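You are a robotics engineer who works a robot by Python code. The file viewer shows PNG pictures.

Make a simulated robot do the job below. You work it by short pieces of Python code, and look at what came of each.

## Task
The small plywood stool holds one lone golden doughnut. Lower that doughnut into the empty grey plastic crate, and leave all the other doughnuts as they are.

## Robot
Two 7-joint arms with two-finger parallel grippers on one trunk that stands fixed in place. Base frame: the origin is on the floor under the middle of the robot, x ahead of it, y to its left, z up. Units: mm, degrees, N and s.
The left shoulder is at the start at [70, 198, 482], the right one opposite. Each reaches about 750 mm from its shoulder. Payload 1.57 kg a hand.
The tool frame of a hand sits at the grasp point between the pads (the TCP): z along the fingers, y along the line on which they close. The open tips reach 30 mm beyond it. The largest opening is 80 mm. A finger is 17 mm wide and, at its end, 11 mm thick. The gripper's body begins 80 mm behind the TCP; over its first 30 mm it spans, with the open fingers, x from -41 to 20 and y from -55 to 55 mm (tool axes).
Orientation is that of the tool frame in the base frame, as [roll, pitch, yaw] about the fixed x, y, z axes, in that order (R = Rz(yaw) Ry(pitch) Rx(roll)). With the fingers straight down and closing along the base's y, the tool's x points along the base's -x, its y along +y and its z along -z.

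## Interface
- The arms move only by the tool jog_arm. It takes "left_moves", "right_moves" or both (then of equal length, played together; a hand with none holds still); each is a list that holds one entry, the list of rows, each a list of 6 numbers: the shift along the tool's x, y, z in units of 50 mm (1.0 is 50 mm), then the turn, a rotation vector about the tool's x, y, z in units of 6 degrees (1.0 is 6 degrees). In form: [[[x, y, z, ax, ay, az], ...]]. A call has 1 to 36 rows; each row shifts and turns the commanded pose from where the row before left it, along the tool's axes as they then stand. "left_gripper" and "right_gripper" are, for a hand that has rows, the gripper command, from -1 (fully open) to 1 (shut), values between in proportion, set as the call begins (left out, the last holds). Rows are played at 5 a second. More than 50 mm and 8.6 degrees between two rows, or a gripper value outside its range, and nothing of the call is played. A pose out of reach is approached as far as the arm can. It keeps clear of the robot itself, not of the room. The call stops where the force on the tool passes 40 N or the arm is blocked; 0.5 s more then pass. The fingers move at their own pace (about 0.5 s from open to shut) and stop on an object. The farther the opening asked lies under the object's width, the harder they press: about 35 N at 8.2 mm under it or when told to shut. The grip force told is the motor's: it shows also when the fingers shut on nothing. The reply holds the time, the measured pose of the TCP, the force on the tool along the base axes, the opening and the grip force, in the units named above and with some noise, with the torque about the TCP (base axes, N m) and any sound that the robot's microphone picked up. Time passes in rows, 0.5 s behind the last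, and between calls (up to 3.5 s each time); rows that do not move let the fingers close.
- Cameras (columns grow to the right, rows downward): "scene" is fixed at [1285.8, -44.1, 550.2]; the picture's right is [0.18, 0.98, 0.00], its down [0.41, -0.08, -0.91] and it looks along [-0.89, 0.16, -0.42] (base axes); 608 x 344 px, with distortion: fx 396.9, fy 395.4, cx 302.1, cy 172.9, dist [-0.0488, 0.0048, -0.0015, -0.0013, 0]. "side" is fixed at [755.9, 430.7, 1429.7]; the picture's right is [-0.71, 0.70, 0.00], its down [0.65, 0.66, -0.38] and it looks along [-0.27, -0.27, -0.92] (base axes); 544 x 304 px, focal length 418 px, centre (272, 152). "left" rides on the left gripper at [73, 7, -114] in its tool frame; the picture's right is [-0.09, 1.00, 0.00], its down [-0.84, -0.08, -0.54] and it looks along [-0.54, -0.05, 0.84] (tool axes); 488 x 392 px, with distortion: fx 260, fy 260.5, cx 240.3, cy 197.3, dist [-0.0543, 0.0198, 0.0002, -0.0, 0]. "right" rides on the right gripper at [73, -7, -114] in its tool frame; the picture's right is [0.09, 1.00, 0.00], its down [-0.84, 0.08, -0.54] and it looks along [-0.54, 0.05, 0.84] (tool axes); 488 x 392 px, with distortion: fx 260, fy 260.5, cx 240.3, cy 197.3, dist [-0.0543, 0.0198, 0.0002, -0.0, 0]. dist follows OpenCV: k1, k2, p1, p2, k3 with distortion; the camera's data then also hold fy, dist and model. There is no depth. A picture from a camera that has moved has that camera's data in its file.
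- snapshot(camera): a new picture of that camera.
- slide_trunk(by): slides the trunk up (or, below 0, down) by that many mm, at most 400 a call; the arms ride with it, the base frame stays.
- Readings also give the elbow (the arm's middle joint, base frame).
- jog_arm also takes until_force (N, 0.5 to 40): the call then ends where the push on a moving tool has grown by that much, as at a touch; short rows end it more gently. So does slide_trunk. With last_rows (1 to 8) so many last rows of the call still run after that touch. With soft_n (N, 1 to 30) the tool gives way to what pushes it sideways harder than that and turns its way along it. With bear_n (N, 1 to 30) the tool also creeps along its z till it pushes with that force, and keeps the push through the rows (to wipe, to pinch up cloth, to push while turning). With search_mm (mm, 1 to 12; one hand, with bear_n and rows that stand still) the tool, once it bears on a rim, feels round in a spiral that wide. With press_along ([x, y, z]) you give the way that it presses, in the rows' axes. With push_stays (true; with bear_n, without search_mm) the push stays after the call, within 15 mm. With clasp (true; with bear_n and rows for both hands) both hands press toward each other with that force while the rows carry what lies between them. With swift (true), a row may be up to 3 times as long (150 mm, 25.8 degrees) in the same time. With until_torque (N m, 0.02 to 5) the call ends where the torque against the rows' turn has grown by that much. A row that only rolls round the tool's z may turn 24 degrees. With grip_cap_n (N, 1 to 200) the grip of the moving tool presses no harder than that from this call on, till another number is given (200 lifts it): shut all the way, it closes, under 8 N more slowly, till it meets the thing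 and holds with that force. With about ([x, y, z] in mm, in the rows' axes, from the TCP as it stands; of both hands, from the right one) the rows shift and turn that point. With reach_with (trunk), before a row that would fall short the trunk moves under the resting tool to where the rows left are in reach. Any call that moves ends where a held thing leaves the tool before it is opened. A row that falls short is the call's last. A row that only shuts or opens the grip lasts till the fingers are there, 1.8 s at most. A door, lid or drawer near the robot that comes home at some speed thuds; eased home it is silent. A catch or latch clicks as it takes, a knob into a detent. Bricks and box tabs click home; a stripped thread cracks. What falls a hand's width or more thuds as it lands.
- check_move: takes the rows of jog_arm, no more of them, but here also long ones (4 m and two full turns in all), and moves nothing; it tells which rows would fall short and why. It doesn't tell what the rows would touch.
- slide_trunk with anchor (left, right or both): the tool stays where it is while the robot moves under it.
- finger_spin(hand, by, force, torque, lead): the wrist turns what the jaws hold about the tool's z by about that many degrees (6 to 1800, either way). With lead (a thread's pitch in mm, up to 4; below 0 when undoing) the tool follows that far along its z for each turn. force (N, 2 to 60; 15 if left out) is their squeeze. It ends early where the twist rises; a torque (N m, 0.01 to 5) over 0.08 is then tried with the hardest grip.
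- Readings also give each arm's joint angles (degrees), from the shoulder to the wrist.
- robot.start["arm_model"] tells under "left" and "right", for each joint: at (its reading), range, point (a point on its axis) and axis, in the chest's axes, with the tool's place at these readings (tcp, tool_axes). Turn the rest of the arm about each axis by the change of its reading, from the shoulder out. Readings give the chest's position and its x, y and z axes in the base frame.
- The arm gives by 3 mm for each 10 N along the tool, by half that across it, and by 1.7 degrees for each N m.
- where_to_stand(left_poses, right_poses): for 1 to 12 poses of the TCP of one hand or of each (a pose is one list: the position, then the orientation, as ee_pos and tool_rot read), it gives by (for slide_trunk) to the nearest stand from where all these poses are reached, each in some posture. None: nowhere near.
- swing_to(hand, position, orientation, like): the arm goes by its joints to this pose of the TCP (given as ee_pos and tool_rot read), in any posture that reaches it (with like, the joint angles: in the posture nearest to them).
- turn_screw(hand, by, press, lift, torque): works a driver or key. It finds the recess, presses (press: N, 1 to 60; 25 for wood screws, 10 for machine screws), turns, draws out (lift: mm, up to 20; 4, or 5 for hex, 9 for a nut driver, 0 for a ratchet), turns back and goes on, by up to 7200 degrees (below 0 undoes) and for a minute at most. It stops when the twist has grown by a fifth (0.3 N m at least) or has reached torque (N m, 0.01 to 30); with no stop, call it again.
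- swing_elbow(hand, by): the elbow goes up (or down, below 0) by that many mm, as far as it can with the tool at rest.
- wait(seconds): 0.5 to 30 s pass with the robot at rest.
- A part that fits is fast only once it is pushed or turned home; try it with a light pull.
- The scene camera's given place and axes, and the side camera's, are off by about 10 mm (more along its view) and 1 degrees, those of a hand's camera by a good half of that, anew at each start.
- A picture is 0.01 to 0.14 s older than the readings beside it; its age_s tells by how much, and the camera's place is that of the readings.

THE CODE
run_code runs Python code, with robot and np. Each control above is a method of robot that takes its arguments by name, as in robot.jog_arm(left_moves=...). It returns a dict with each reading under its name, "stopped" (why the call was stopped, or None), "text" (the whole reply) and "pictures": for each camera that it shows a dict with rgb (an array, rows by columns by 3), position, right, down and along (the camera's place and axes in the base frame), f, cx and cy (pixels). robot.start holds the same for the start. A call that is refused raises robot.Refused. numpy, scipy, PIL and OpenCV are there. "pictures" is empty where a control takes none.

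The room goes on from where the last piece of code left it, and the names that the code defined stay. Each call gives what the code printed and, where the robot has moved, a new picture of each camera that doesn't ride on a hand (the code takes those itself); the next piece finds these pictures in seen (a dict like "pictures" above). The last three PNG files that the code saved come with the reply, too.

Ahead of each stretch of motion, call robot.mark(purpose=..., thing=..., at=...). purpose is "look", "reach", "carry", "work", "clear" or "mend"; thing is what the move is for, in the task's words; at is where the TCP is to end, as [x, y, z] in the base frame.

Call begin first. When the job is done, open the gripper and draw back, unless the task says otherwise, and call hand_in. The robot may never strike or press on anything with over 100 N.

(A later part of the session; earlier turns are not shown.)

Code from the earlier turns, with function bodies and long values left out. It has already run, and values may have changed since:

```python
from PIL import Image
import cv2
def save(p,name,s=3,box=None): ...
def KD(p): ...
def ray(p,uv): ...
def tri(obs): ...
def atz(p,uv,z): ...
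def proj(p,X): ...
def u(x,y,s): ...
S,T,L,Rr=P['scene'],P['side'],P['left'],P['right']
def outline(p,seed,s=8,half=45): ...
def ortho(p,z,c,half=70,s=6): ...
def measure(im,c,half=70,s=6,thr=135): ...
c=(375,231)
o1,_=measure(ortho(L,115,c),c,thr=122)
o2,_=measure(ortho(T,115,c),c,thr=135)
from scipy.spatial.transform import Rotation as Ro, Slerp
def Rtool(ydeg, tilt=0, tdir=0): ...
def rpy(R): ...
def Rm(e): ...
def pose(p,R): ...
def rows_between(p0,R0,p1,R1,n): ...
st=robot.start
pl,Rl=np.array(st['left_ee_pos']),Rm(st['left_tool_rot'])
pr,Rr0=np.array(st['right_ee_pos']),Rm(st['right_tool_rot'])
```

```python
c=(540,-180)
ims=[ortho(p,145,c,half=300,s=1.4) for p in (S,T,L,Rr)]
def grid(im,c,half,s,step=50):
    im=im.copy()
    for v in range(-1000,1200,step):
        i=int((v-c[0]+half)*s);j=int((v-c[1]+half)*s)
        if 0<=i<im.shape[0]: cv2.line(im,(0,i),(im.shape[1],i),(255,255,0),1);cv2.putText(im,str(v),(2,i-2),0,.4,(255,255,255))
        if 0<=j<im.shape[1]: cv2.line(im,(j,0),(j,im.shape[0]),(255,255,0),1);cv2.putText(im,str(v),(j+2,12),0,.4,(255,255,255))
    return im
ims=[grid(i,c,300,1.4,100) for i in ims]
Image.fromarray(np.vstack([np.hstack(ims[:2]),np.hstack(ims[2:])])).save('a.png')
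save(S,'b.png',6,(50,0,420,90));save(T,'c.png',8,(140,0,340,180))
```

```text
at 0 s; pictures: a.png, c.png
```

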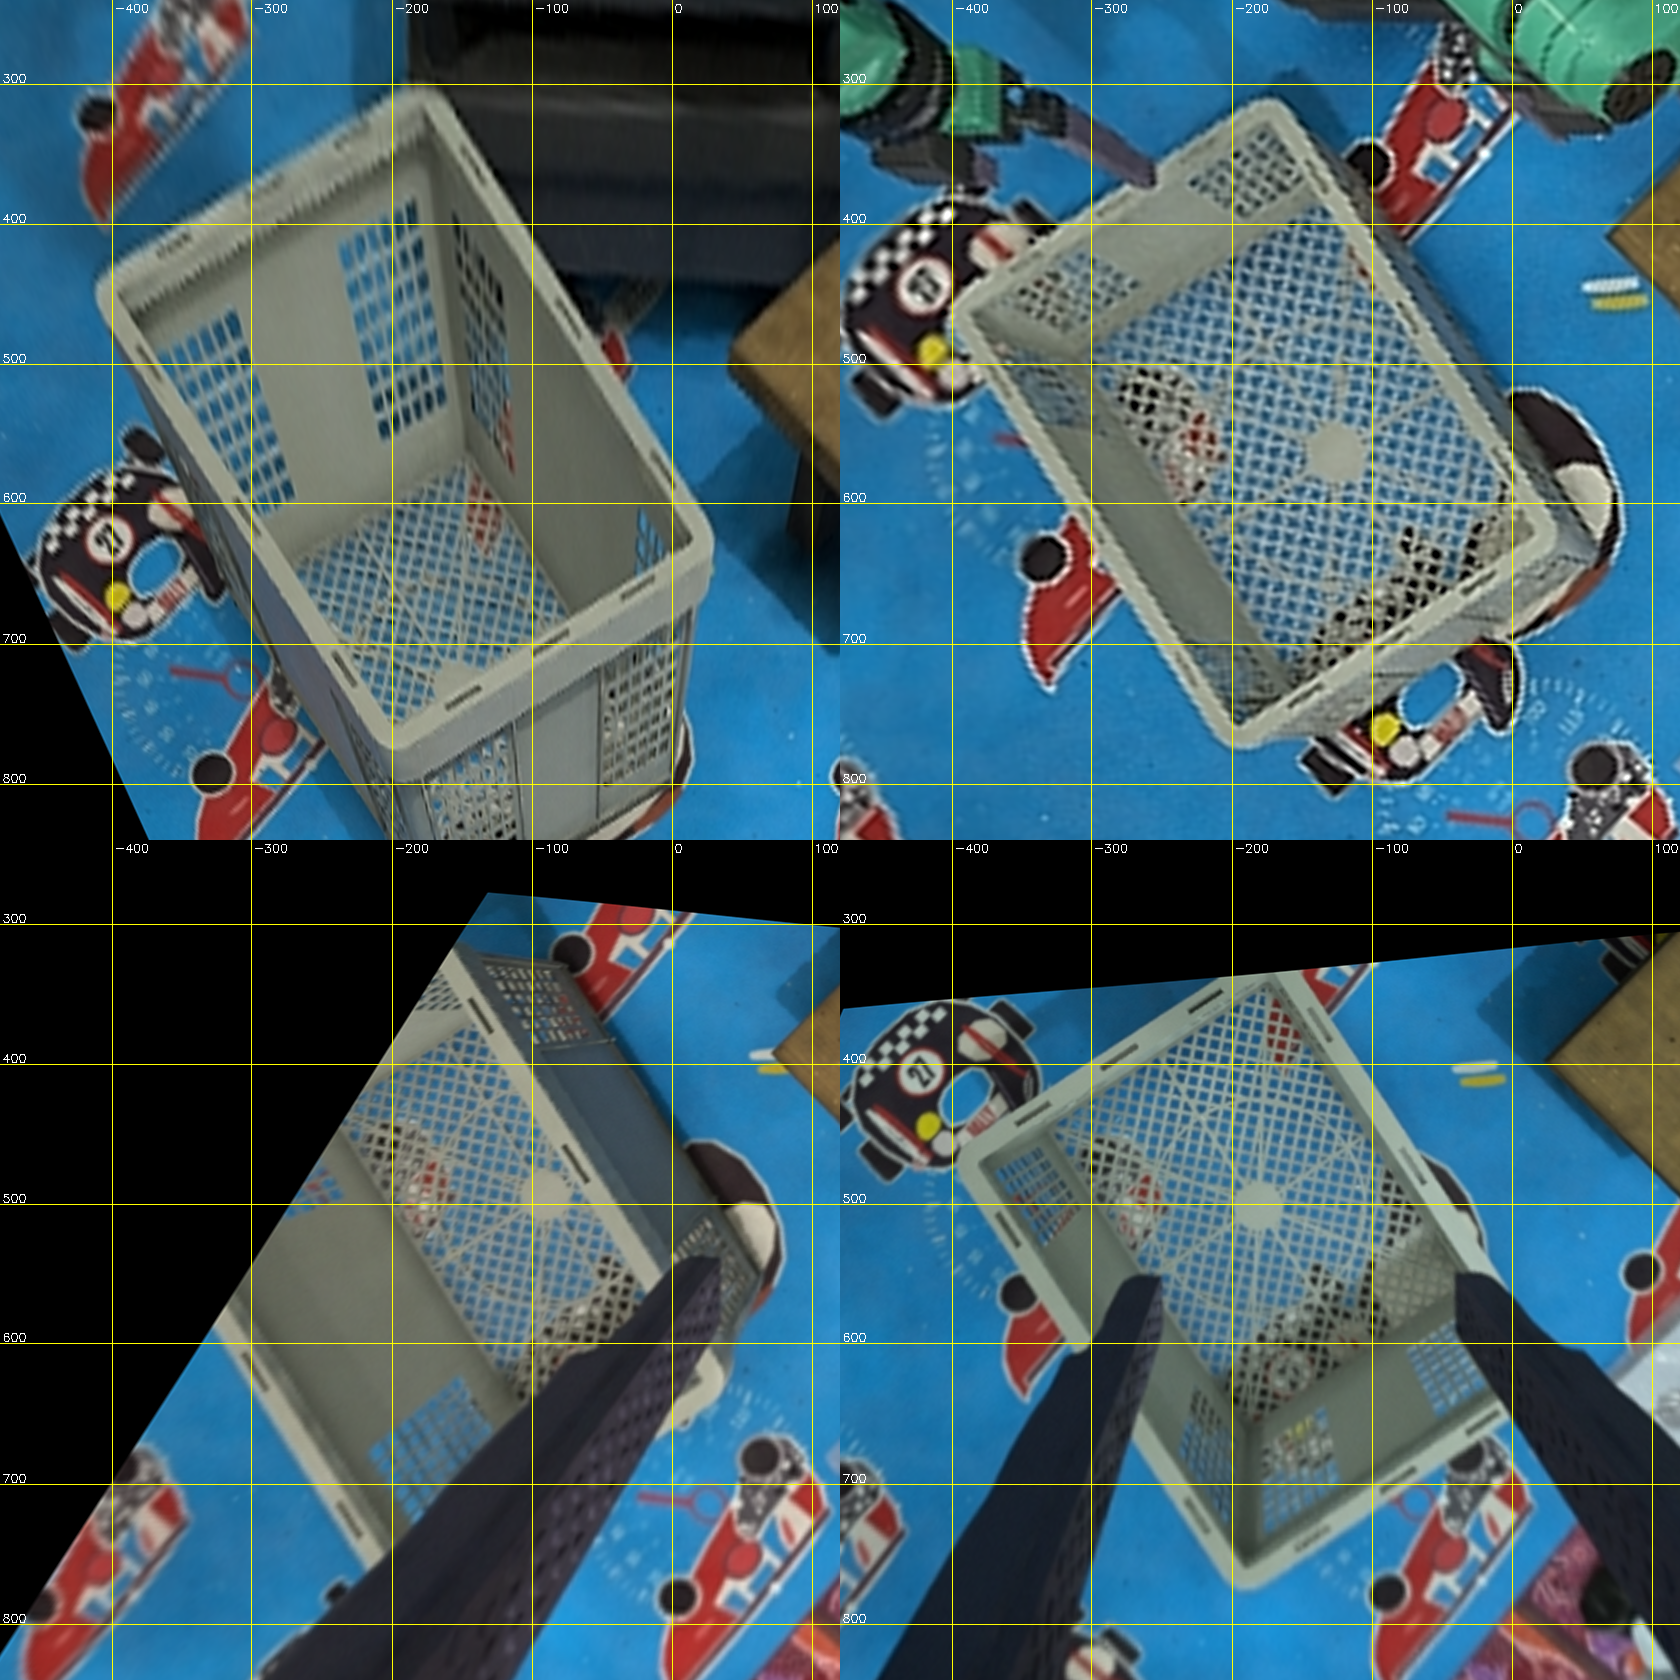

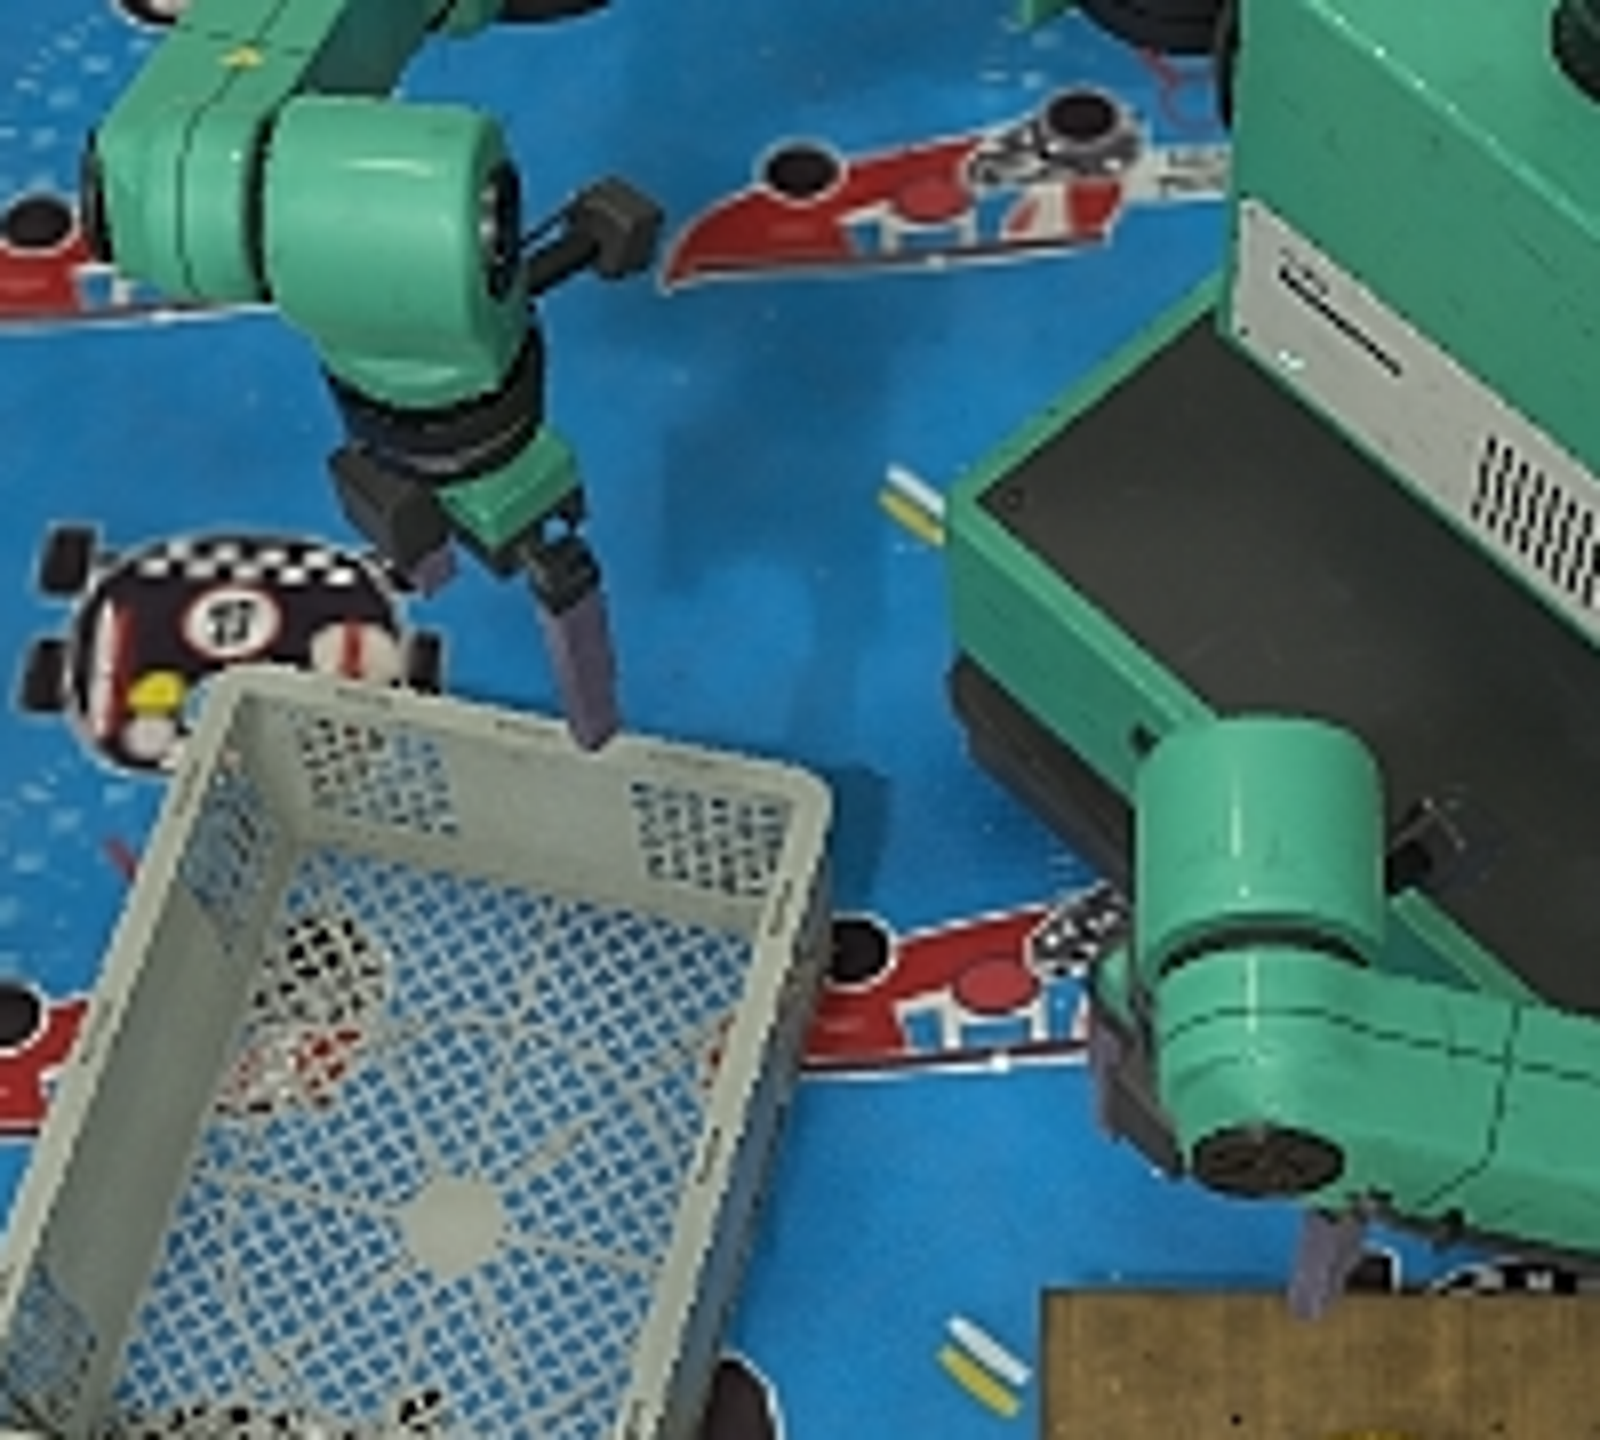

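```python
C=np.array([544,-182.]);tt=np.array([.837,.548]);nn=np.array([.548,-.837])
Rz=lambda a:Ro.from_euler('z',a,degrees=True).as_matrix()
sh=np.array([70,-198,0.]);pr1=sh+Rz(-35)@(pr-sh);Rr1=Rz(-35)@Rr0;print(pr1, atz(T,(10,80),0),atz(T,(35,5),0))
for t,n_,t_ in [(20,-15,-80),(20,-10,-60),(25,0,-80),(25,0,-60),(25,0,-40),(25,10,-80),(30,15,-80),(30,15,-50),(30,25,-80),(35,30,-70)]:
    Rg=Rtool(222,t,-48);Rp=Rtool(218,t,-52)
    q=np.r_[C+n_*nn+t_*tt,35];up=q-Rp[:,2]*190
    rows=rows_between(pl,Rl,[376,232,130],Rg,4)+rows_between([376,232,130],Rg,[380,200,220],Rg,1)+rows_between([380,200,220],Rg,up,Rp,3)+rows_between(up,Rp,q,Rp,4)
    rr=rows_between(pr,Rr0,pr1,Rr1,4)+[[0]*6]*8
    print(t,n_,t_,q.round(),robot.check_move(left_moves=[rows],right_moves=[rr])['text'])
```

```text
[ 391.75961063 -388.26227416  426.6       ] [ 869.2 -948.3    0. ] [  591.1 -1207.6     0. ]
20 -15 -80 [ 469. -213.   35.] left hand would fall short: row 11, 12 (row 11: the arm would meet the robot's body; short by 4.0 mm and 0.0 degrees; no clear posture reaches the last pose from here; with reach_with the robot looks for a place from which the rows are in reach)
20 -10 -60 [ 488. -207.   35.] left hand would fall short: row 11, 12 (row 11: the arm would meet the robot's body; short by 12.0 mm and 0.0 degrees; no clear posture reaches the last pose from here; with reach_with the robot looks for a place from which the rows are in reach)
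25 0 -80 [ 477. -226.   35.] left hand would fall short: row 12 (row 12: the arm would meet the robot's body; short by 50.0 mm and 0.0 degrees; no clear posture reaches the last pose from here; with reach_with the robot looks for a place from which the rows are in reach)
25 0 -60 [ 494. -215.   35.] left hand would fall short: row 12 (row 12: the arm would meet the robot's body; short by 50.0 mm and 0.0 degrees; no clear posture reaches the last pose from here; with reach_with the robot looks for a place from which the rows are in reach)
25 0 -40 [ 511. -204.   35.] left hand would fall short: row 11, 12 (row 11: the arm would meet the robot's body; short by 4.0 mm and 0.0 degrees; no clear posture reaches the last pose from here; with reach_with the robot looks for a place from which the rows are in reach)
25 10 -80 [ 483. -234.   35.] left hand would fall short: row 11, 12 (row 11: the arm would meet the robot's body; short by 13.0 mm and 0.0 degrees; no clear posture reaches the last pose from here; with reach_with the robot looks for a place from which the rows are in reach)
30 15 -80 [ 485. -238.   35.] left hand would fall short: row 12 (row 12: the arm would meet the robot's body; short by 48.0 mm and 0.0 degrees; no clear posture reaches the last pose from here; with reach_with the robot looks for a place from which the rows are in reach)
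30 15 -50 [ 510. -222.   35.] left hand would fall short: row 12 (row 12: the arm is stretched; short by 50.0 mm and 0.0 degrees; no clear posture reaches the last pose from here; with reach_with the robot looks for a place from which the rows are in reach)
30 25 -80 [ 491. -247.   35.] left hand would fall short: row 11, 12 (row 11: the arm would meet the robot's body; short by 12.0 mm and 0.0 degrees; no clear posture reaches the last pose from here; with reach_with the robot looks for a place from which the rows are in reach)
35 30 -70 [ 502. -245.   35.] left hand would fall short: row 12 (row 12: the arm would meet the robot's body; short by 51.0 mm and 0.0 degrees; no clear posture reaches the last pose from here; with reach_with the robot looks for a place from which the rows are in reach)
at 0 s; pictures: scene, side
```

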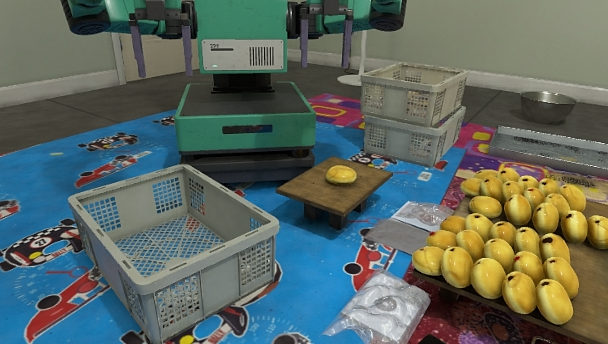

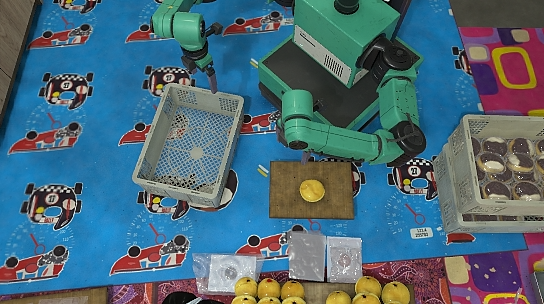

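```python
def Rg_(ydeg,a,b):
    R=Rtool(ydeg,a,ydeg+90)
    d=np.array([np.cos(np.radians(ydeg)),np.sin(np.radians(ydeg)),0]);ax=np.cross([0,0,-1.],d)
    return Ro.from_rotvec(ax*np.radians(b)).as_matrix()@R
shl=np.array([70,198,0.]);pl1=shl+Rz(35)@(pl-shl);Rl1=Rz(35)@Rl
D=np.array([376,233,115.])
for a in [20,25,30,35]:
  for b in [0,3,5,8]:
    Rg=Rg_(42,a,b);g=D-Rg[:,2]*17;up=g-Rg[:,2]*110
    rows=rows_between(pr,Rr0,up,Rg,5)+rows_between(up,Rg,g,Rg,3)
    ll=rows_between(pl,Rl,pl1,Rl1,3)+[[0]*6]*5
    w=g-210*Rg[:,2]
    print(a,b,g.round(),np.linalg.norm(w-[70,-198,427]).round(),np.linalg.norm(w-[70,-198,482]).round(),robot.check_move(left_moves=[ll],right_moves=[rows])['text'][:230])
```

```text
20 0 [380. 229. 131.] 527.0 540.0 right hand would fall short: row 7, 8 (row 7: the arm would meet the robot's body; short by 30.0 mm and 0.0 degrees; no clear posture reaches the last pose from here; it does with the tool turned by [15.0, 0.0, -4.0] degrees about
20 3 [379. 228. 131.] 516.0 529.0 right hand would fall short: row 8 (row 8: the arm would meet the robot's body; short by 24.0 mm and 0.0 degrees; the last pose is in reach with the trunk moved by -50.0 mm; with reach_with the robot looks for a place from which t
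20 5 [379. 228. 131.] 508.0 522.0 right hand would fall short: row 8 (row 8: the arm would meet the robot's body; short by 8.0 mm and 0.0 degrees; another posture of the arm reaches the last pose; with reach_with the robot looks for a place from which the rows are
20 8 [378. 227. 131.] 498.0 512.0 every row is in reach
25 0 [381. 228. 130.] 527.0 541.0 right hand would fall short: row 7, 8 (row 7: the arm would meet the robot's body; short by 18.0 mm and 0.0 degrees; no clear posture reaches the last pose from here; it does with the tool turned by [9.0, -10.0, -6.0] degrees abou
25 3 [380. 227. 130.] 517.0 531.0 right hand would fall short: row 8 (row 8: the arm would meet the robot's body; short by 18.0 mm and 0.0 degrees; another posture of the arm reaches the last pose; with reach_with the robot looks for a place from which the rows ar
25 5 [380. 227. 130.] 510.0 524.0 every row is in reach
25 8 [379. 226. 130.] 499.0 514.0 every row is in reach
30 0 [382. 227. 130.] 529.0 543.0 right hand would fall short: row 7, 8 (row 7: the arm would meet the robot's body; short by 17.0 mm and 0.0 degrees; no clear posture reaches the last pose from here; it does with the tool turned by [9.0, -10.0, -7.0] degrees abou
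30 3 [381. 226. 130.] 519.0 534.0 right hand would fall short: row 8 (row 8: the arm would meet the robot's body; short by 18.0 mm and 0.0 degrees; another posture of the arm reaches the last pose; with reach_with the robot looks for a place from which the rows ar
30 5 [381. 226. 130.] 512.0 527.0 every row is in reach
30 8 [380. 225. 130.] 502.0 518.0 every row is in reach
35 0 [383. 226. 129.] 531.0 547.0 right hand would fall short: row 7, 8 (row 7: the arm would meet the robot's body; short by 24.0 mm and 0.0 degrees; no clear posture reaches the last pose from here; it does with the tool turned by [8.0, -9.0, -9.0] degrees about
35 3 [382. 225. 129.] 522.0 538.0 right hand would fall short: row 8 (row 8: the arm would meet the robot's body; short by 23.0 mm and 0.0 degrees; another posture of the arm reaches the last pose; with reach_with the robot looks for a place from which the rows ar
35 5 [382. 225. 129.] 516.0 532.0 every row is in reach
35 8 [381. 224. 129.] 507.0 523.0 every row is in reach
at 0 s; pictures: scene, side
```

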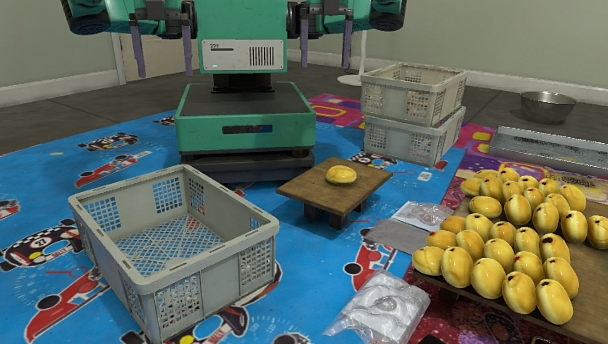

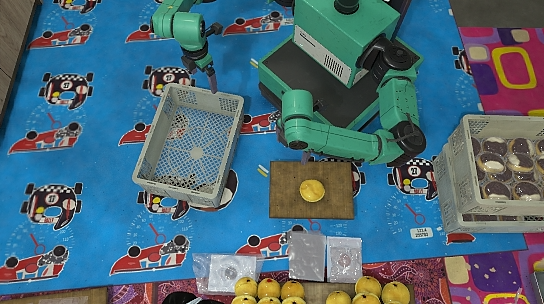

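```python
def avg(cam,n=6):
    ps=[robot.snapshot(camera=cam)['pictures'][cam] for _ in range(n)]
    p=dict(ps[0]);p['rgb']=np.mean([np.array(q['rgb'],float) for q in ps],0).round().astype(np.uint8)
    for k in ['position','right','down','along']: p[k]=np.mean([q[k] for q in ps],0)
    return p
S,T,L,Rr=[avg(c) for c in ['scene','side','left','right']]
c=(370,222)
ims=[grid(ortho(p,96,c,half=200,s=2.1),c,200,2.1,100) for p in (S,T,L,Rr)]
Image.fromarray(np.vstack([np.hstack(ims[:2]),np.hstack(ims[2:])])).save('a.png')
from scipy.ndimage import map_coordinates,gaussian_filter1d
def edge(p,z,c,half=70,s=6,r0=30,r1=50,show=True):
    im=ortho(p,z,c,half,s);a=im.astype(float);v=(a[...,0]+a[...,1])/2
    rs=np.arange(r0,r1,.1);pts=[]
    for th in np.radians(np.arange(0,360,3)):
        d=np.array([np.cos(th),np.sin(th)]);q=(rs[:,None]*d+half)*s-.5
        g=gaussian_filter1d(map_coordinates(v,q.T,order=1),5,order=1);pts.append(np.array(c[:2])+rs[g.argmin()]*d)
    pts=np.array(pts);out=im.copy()
    for q in pts: cv2.circle(out,tuple(int(v) for v in ((q-c[:2]+half)*s)[::-1]),2,(255,0,0),-1)
    print('centre',pts.mean(0).round(1),((pts.max(0)+pts.min(0))/2).round(1),[(a_,round(float(np.ptp(pts@[np.cos(np.radians(a_)),np.sin(np.radians(a_))])),1)) for a_ in list(range(0,70,5))+[90,120,135,150]])
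    return out,pts
o,pts=edge(L,114,np.array([377,238.]));Image.fromarray(o).save('b.png')
save(S,'c.png',12,(310,150,380,200))
```

```text
centre [376.9 238.5] [376.7 238.4] [(0, 81.0), (5, 81.1), (10, 80.9), (15, 80.6), (20, 80.7), (25, 80.4), (30, 79.9), (35, 79.7), (40, 79.3), (45, 79.2), (50, 78.8), (55, 79.5), (60, 80.5), (65, 81.3), (90, 84.3), (120, 85.3), (135, 84.5), (150, 82.3)]
at 0 s; pictures: a.png, b.png, c.png
```

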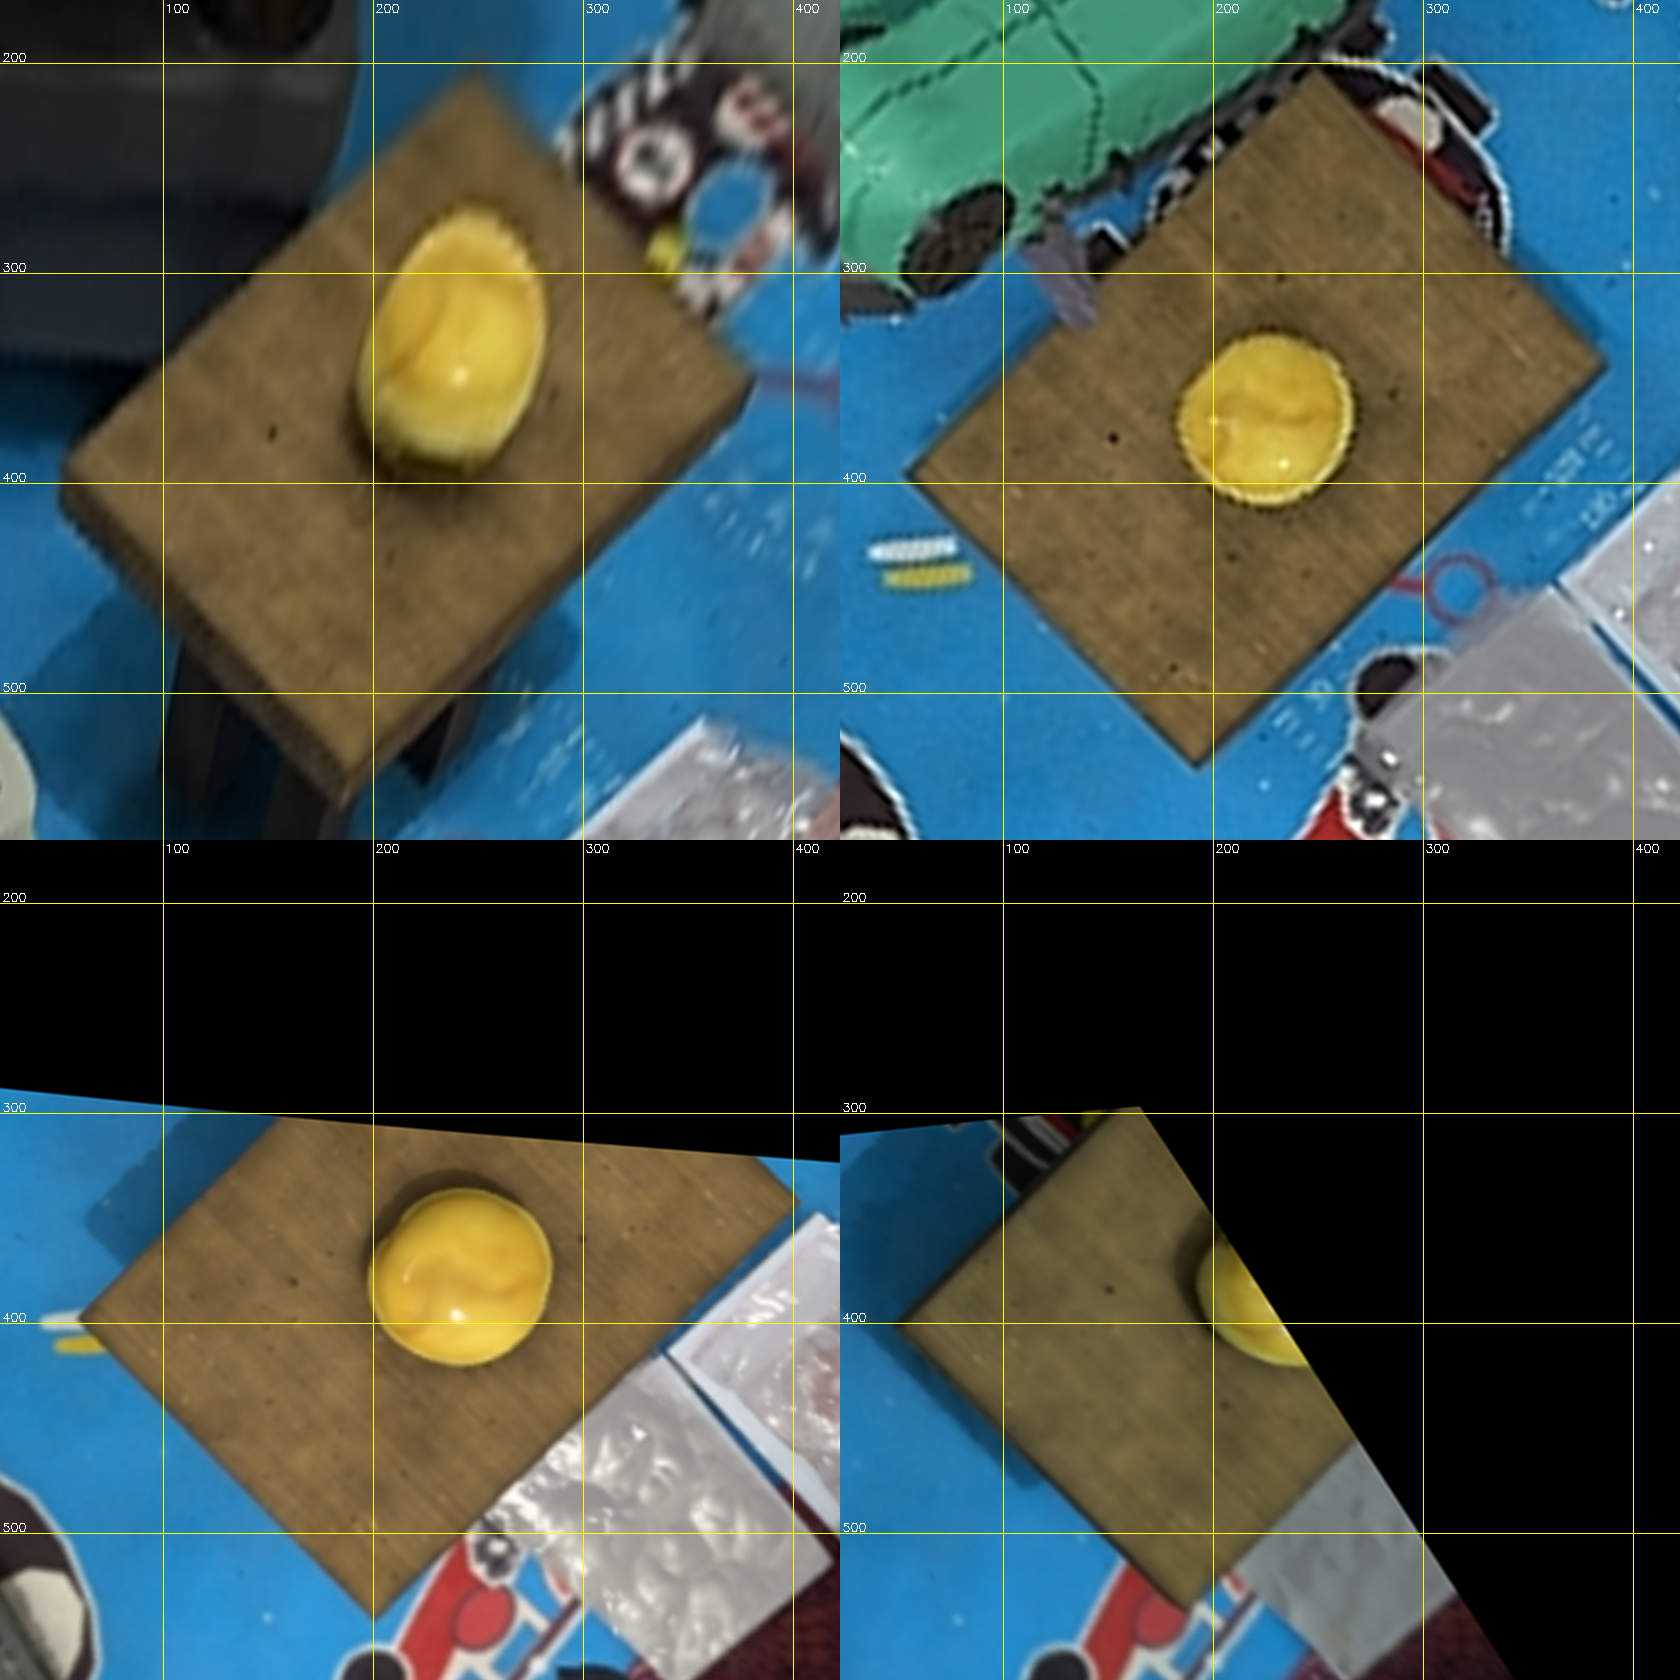

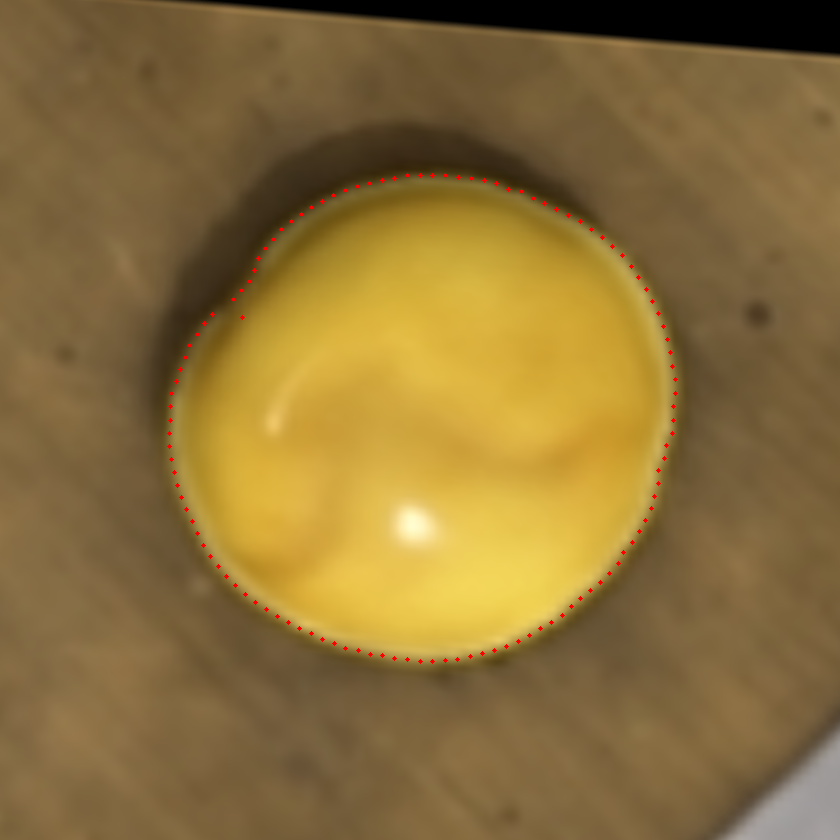

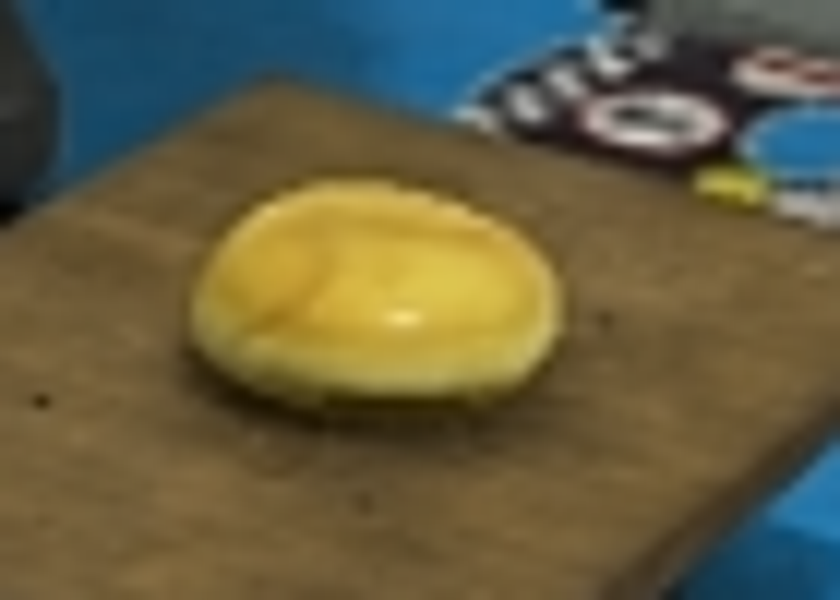

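```python
from scipy.optimize import least_squares
def gray(im): return cv2.GaussianBlur(im.astype(np.float32),(0,0),1.5)
def inside(p,X,m=6):
    d=X-p['position']
    if d@p['along']<=0: return False
    if np.hypot(d@p['right'],d@p['down'])/(d@p['along'])>1.3: return False
    uv=proj(p,X)[0];h,w=np.array(p['rgb']).shape[:2];return m<uv[0]<w-m and m<uv[1]<h-m
def matches(ref,others,z,c,half,s,win,srch,n,thr=.85,mask=None,mind=12,q=.02):
    o=gray(ortho(ref[1],z,c,half,s));os_=[gray(ortho(p,z,c,half,s)) for _,p in others]
    g=o.mean(2);fs=cv2.goodFeaturesToTrack(g,n,q,mind,mask=mask,blockSize=7)[:,0].astype(int)
    N=o.shape[0];out=[]
    W=lambda i,j:np.array([c[0]+(i+.5)/s-half,c[1]+(j+.5)/s-half,z])
    for j,i in fs:
        m=win+srch
        if min(i,j)<m or max(i,j)>=N-m or not inside(ref[1],W(i,j),12): continue
        t=o[i-win:i+win+1,j-win:j+win+1];ob=[(ref[0],proj(ref[1],W(i,j))[0])]
        for (nm,p),oo in zip(others,os_):
            r=cv2.matchTemplate(oo[i-m:i+m+1,j-m:j+m+1],t,cv2.TM_CCOEFF_NORMED)
            a,b=np.unravel_index(r.argmax(),r.shape)
            if r.max()<thr or a in(0,2*srch) or b in(0,2*srch): continue
            da=.5*(r[a-1,b]-r[a+1,b])/(r[a-1,b]-2*r[a,b]+r[a+1,b]);db=.5*(r[a,b-1]-r[a,b+1])/(r[a,b-1]-2*r[a,b]+r[a,b+1])
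            X=W(i+a+da-srch,j+b+db-srch)
            if inside(p,X,12): ob.append((nm,proj(p,X)[0]))
        if len(ob)>1: out.append((W(i,j),ob))
    return out
def polymask(poly,c,half,s,er=0):
    n=int(2*half*s);m=np.zeros((n,n),np.uint8)
    cv2.fillPoly(m,[np.array([[(q[1]-c[1]+half)*s,(q[0]-c[0]+half)*s] for q in poly],np.int32)],255)
    return cv2.erode(m,np.ones((2*er+1,2*er+1),np.uint8)) if er else m
oth=[('S',S),('L',L),('R',Rr)]
mf=matches(('T',T),oth,2,(550,-100),800,.7,16,24,600,thr=.9)
stool=[(395,54),(535,192),(343,387),(203,248)]
ms=matches(('T',T),oth,96,(370,222),230,1.5,22,30,60,thr=.7,mask=polymask(stool,(370,222),230,1.5,26),q=.05)
print(len(mf),len(ms),{k:sum(any(n==k for n,_ in ob) for _,ob in mf) for k in 'SLR'},{k:sum(any(n==k for n,_ in ob) for _,ob in ms) for k in 'SLR'})
im=ortho(T,2,(550,-100),800,.7)
for X,ob in mf: cv2.putText(im,''.join(n for n,_ in ob[1:]),(int((X[1]+100+800)*.7),int((X[0]-550+800)*.7)),0,.4,(255,255,0))
Image.fromarray(im).save('a.png')
```

```text
174 31 {'S': 58, 'L': 77, 'R': 107} {'S': 10, 'L': 31, 'R': 16}
at 0 s; pictures: a.png
```

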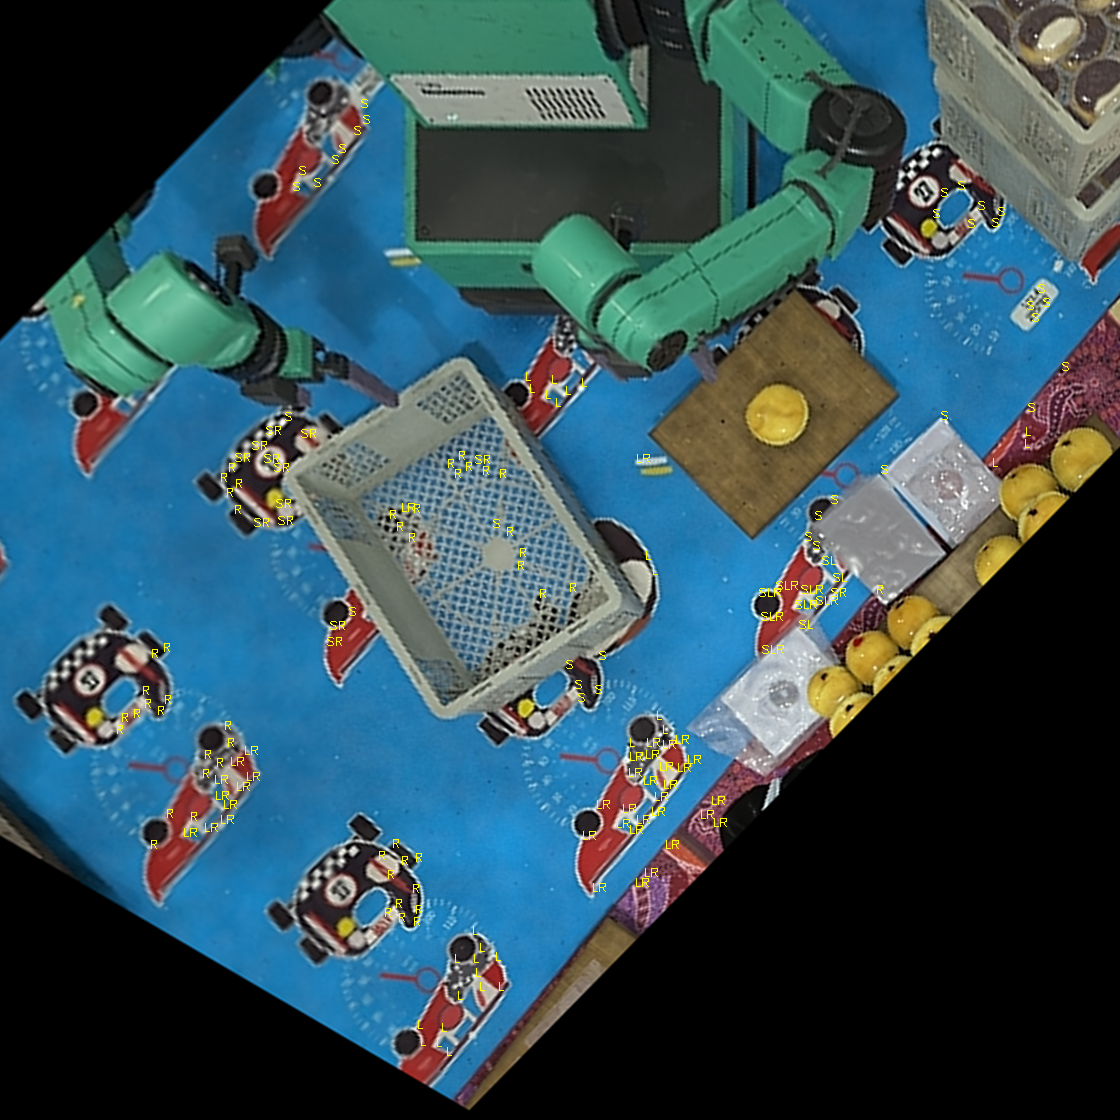

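```python
def adj(p,d):
    B=np.stack([p['right'],p['down'],p['along']],1);B2=B@Ro.from_rotvec(np.radians(d[3:6])).as_matrix()
    q=dict(p);q['position']=p['position']+B@d[:3];q['right'],q['down'],q['along']=B2.T;return q
incr=lambda X:abs((X[:2]-C)@nn)<150 and abs((X[:2]-C)@tt)<200
mf=[m for m in mf if not incr(m[0])]
views={'S':(S,'S'),'T':(T,'T'),'L':(L,'L'),'R':(Rr,'R')}
def BA(views,groups,extra=None):
    cams=['S','T','L','R'];sig={'S':[7,7,12,.7,.7,.7],'T':[7,7,12,.7,.7,.7],'L':[4,4,6,.4,.4,.4],'R':[4,4,6,.4,.4,.4]}
    hv=[v for v in views if views[v][1] in 'LR']
    O={v:[] for v in views};gi=[];k=0
    for g,ms_ in enumerate(groups):
        for X,ob in ms_:
            for v,uv in ob: O[v].append((k,*uv))
            gi.append(g);k+=1
    gi=np.array(gi);O={v:np.array(o) for v,o in O.items() if len(o)}
    Nn={v:cv2.undistortPoints(o[:,None,1:].copy(),*KD(views[v][0]))[:,0] for v,o in O.items()}
    def cam(x,v):
        p,cn=views[v];i=cams.index(cn);d=x[6*i:6*i+6].copy()
        if v in hv: j=hv.index(v);d+=x[26+6*j:32+6*j]
        return adj(p,d)
    def f(x,raw=False):
        zs=x[24:26][gi];sw=np.zeros(k);sx=np.zeros((k,3));Q={}
        for v,o in O.items():
            q=Q[v]=cam(x,v);id_=o[:,0].astype(int);d=Nn[v][:,:1]*q['right']+Nn[v][:,1:]*q['down']+q['along']
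            t=(zs[id_]-q['position'][2])/d[:,2];w=(q['f']/t)**2*(d[:,2]/np.linalg.norm(d,axis=1))**2
            np.add.at(sw,id_,w);np.add.at(sx,id_,w[:,None]*(q['position']+d*t[:,None]))
        X=sx/sw[:,None];r=np.concatenate([(proj(Q[v],X[o[:,0].astype(int)])-o[:,1:]).ravel() for v,o in O.items()])
        if raw: return r
        r=r/.3;r=np.sign(r)*np.sqrt(np.log1p(r*r))
        pri=np.r_[x[:24]/np.concatenate([sig[c] for c in cams]),(x[24]-2)/2,(x[25]-96)/20,x[26:]/np.tile([.5,.5,.5,.1,.1,.1],len(hv))]
        return np.r_[r,pri,extra(x) if extra else []]
    x=np.r_[np.zeros(24),2,96,np.zeros(6*len(hv))]
    x=least_squares(lambda x:np.r_[(lambda r:np.sign(r)*np.sqrt(2*(np.sqrt(1+r*r)-1)))(f(x,True)),f(x)[len(f(x,True)):]],x,max_nfev=20).x
    s=least_squares(f,x,max_nfev=60);x=s.x;sd=np.sqrt(np.diag(np.linalg.inv(s.jac.T@s.jac)))
    print('median res',np.median(abs(f(x,True))).round(2),'z',x[24:26].round(1),sd[24:26].round(1))
    for i,c_ in enumerate(cams): print(c_,x[6*i:6*i+6].round(2),sd[6*i:6*i+6].round(2))
    return x,{v:cam(x,v) for v in views}
x,V=BA(views,[mf,ms])
Dn=tri([(V['S'],u(1023,524,3)),(V['T'],u(936,572,3)),(V['L'],u(574,104,2))]);print(Dn)
o,pts=edge(V['L'],Dn[0][2],Dn[0][:2]);o2,pts2=edge(V['T'],Dn[0][2],Dn[0][:2])
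```

```text
median res 0.04 z [  2.1 100.6] [1.9 1.7]
S [ 0.09 -6.33  2.36 -0.26  0.47 -1.14] [3.79 2.15 5.13 0.04 0.19 0.09]
T [-0.4   6.41 -1.79  0.03  0.14 -0.18] [3.51 2.9  7.26 0.07 0.11 0.2 ]
L [ 1.08 -2.75  9.12  0.05 -0.22 -0.34] [2.69 2.49 3.16 0.11 0.15 0.19]
R [-2.61  1.14 -6.64  0.13  0.63  0.66] [2.77 2.55 3.18 0.11 0.15 0.19]
(array([376.7, 235.1, 117.3]), [1.0, 1.7, 0.9])
centre [377.2 235.1] [377.6 234.5] [(0, 78.6), (5, 78.7), (10, 78.4), (15, 78.3), (20, 78.2), (25, 77.8), (30, 77.7), (35, 77.5), (40, 76.9), (45, 76.5), (50, 76.2), (55, 76.9), (60, 78.0), (65, 78.8), (90, 81.7), (120, 82.7), (135, 82.1), (150, 79.8)]
centre [377.3 235.3] [377.6 234.2] [(0, 80.0), (5, 79.9), (10, 79.4), (15, 79.0), (20, 78.9), (25, 78.7), (30, 78.5), (35, 78.1), (40, 77.3), (45, 76.1), (50, 76.4), (55, 77.3), (60, 78.1), (65, 78.8), (90, 82.3), (120, 83.1), (135, 82.8), (150, 81.4)]
at 0 s; pictures: none, as the robot has not moved
```

```python
D=np.array([377.5,235.3,117.])
for yd in [45,48]:
 for a in [20,25,30]:
  for b in [3,4,5,6,7]:
    Rg=Rg_(yd,a,b);g=D-Rg[:,2]*22;up=g-Rg[:,2]*110
    rows=rows_between(pr,Rr0,up,Rg,5)+rows_between(up,Rg,g,Rg,3)
    ll=rows_between(pl,Rl,pl1,Rl1,3)+[[0]*6]*5
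    w=g-210*Rg[:,2];tx=robot.check_move(left_moves=[ll],right_moves=[rows])['text']
    print(yd,a,b,g.round(),np.linalg.norm(w-[70,-198,432]).round(),tx[tx.find('(')+1:][:160])
```

```text
45 20 3 [382. 229. 138.] 522.0 row 7: the arm would meet the robot's body; short by 3.0 mm and 0.0 degrees; no clear posture reaches the last pose from here; it does with the tool turned by [
45 20 4 [382. 229. 138.] 518.0 row 8: the arm would meet the robot's body; short by 27.0 mm and 0.0 degrees; no clear posture reaches the last pose from here; it does with the tool turned by 
45 20 5 [382. 229. 138.] 514.0 row 8: the arm would meet the robot's body; short by 17.0 mm and 0.0 degrees; another posture of the arm reaches the last pose; with reach_with the robot looks 
45 20 6 [381. 228. 138.] 511.0 row 8: the arm would meet the robot's body; short by 8.0 mm and 0.0 degrees; another posture of the arm reaches the last pose; with reach_with the robot looks f
45 20 7 [381. 228. 138.] 507.0 every row is in reach
45 25 3 [383. 228. 137.] 524.0 row 8: the arm would meet the robot's body; short by 35.0 mm and 0.0 degrees; no clear posture reaches the last pose from here; it does with the tool turned by 
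45 25 4 [383. 228. 137.] 520.0 row 8: the arm would meet the robot's body; short by 23.0 mm and 0.0 degrees; the last pose is in reach with the trunk moved by -50.0 mm; with reach_with the ro
45 25 5 [383. 227. 137.] 516.0 row 8: the arm would meet the robot's body; short by 12.0 mm and 0.0 degrees; another posture of the arm reaches the last pose; with reach_with the robot looks 
45 25 6 [383. 227. 137.] 513.0 row 8: the arm would meet the robot's body; short by 5.0 mm and 0.0 degrees; another posture of the arm reaches the last pose; with reach_with the robot looks f
45 25 7 [382. 227. 137.] 509.0 every row is in reach
45 30 3 [385. 227. 136.] 527.0 row 8: the arm would meet the robot's body; short by 38.0 mm and 0.0 degrees; the last pose is in reach with the trunk moved by -50.0 mm; with reach_with the ro
45 30 4 [384. 227. 136.] 523.0 row 8: the arm would meet the robot's body; short by 24.0 mm and 0.0 degrees; another posture of the arm reaches the last pose; with reach_with the robot looks 
45 30 5 [384. 226. 136.] 520.0 row 8: the arm would meet the robot's body; short by 15.0 mm and 0.0 degrees; another posture of the arm reaches the last pose; with reach_with the robot looks 
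45 30 6 [384. 226. 136.] 517.0 row 8: the arm would meet the robot's body; short by 8.0 mm and 0.0 degrees; another posture of the arm reaches the last pose; with reach_with the robot looks f
45 30 7 [384. 226. 136.] 513.0 every row is in reach
48 20 3 [382. 229. 138.] 526.0 row 7: the arm would meet the robot's body; short by 18.0 mm and 0.0 degrees; no clear posture reaches the last pose from here; it does with the tool turned by 
48 20 4 [382. 229. 138.] 522.0 row 7: the arm would meet the robot's body; short by 3.0 mm and 0.0 degrees; no clear posture reaches the last pose from here; it does with the tool turned by [
48 20 5 [382. 229. 138.] 518.0 row 8: the arm would meet the robot's body; short by 27.0 mm and 0.0 degrees; no clear posture reaches the last pose from here; it does with the tool turned by 
48 20 6 [382. 229. 138.] 515.0 row 8: the arm would meet the robot's body; short by 18.0 mm and 0.0 degrees; another posture of the arm reaches the last pose; with reach_with the robot looks 
48 20 7 [381. 228. 138.] 511.0 row 8: the arm would meet the robot's body; short by 8.0 mm and 0.0 degrees; another posture of the arm reaches the last pose; with reach_with the robot looks f
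48 25 3 [384. 228. 137.] 529.0 row 7: the arm would meet the robot's body; short by 18.0 mm and 0.0 degrees; no clear posture reaches the last pose from here; it does with the tool turned by 
48 25 4 [383. 228. 137.] 525.0 row 7: the arm would meet the robot's body; short by 3.0 mm and 0.0 degrees; no clear posture reaches the last pose from here; it does with the tool turned by [
48 25 5 [383. 228. 137.] 522.0 row 8: the arm would meet the robot's body; short by 27.0 mm and 0.0 degrees; the last pose is in reach with the trunk moved by -50.0 mm; with reach_with the ro
48 25 6 [383. 228. 137.] 518.0 row 8: the arm would meet the robot's body; short by 17.0 mm and 0.0 degrees; another posture of the arm reaches the last pose; with reach_with the robot looks 
48 25 7 [383. 227. 137.] 515.0 row 8: the arm would meet the robot's body; short by 8.0 mm and 0.0 degrees; another posture of the arm reaches the last pose; with reach_with the robot looks f
48 30 3 [385. 227. 136.] 533.0 row 7: the arm would meet the robot's body; short by 30.0 mm and 0.0 degrees; no clear posture reaches the last pose from here; it does with the tool turned by 
48 30 4 [385. 227. 136.] 529.0 row 7: the arm would meet the robot's body; short by 12.0 mm and 0.0 degrees; no clear posture reaches the last pose from here; it does with the tool turned by 
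48 30 5 [385. 227. 136.] 526.0 row 8: the arm would meet the robot's body; short by 35.0 mm and 0.0 degrees; the last pose is in reach with the trunk moved by -50.0 mm; with reach_with the ro
48 30 6 [384. 226. 136.] 523.0 row 8: the arm would meet the robot's body; short by 24.0 mm and 0.0 degrees; another posture of the arm reaches the last pose; with reach_with the robot looks 
48 30 7 [384. 226. 136.] 519.0 row 8: the arm would meet the robot's body; short by 12.0 mm and 0.0 degrees; another posture of the arm reaches the last pose; with reach_with the robot looks
at 0 s; pictures: scene, side
```

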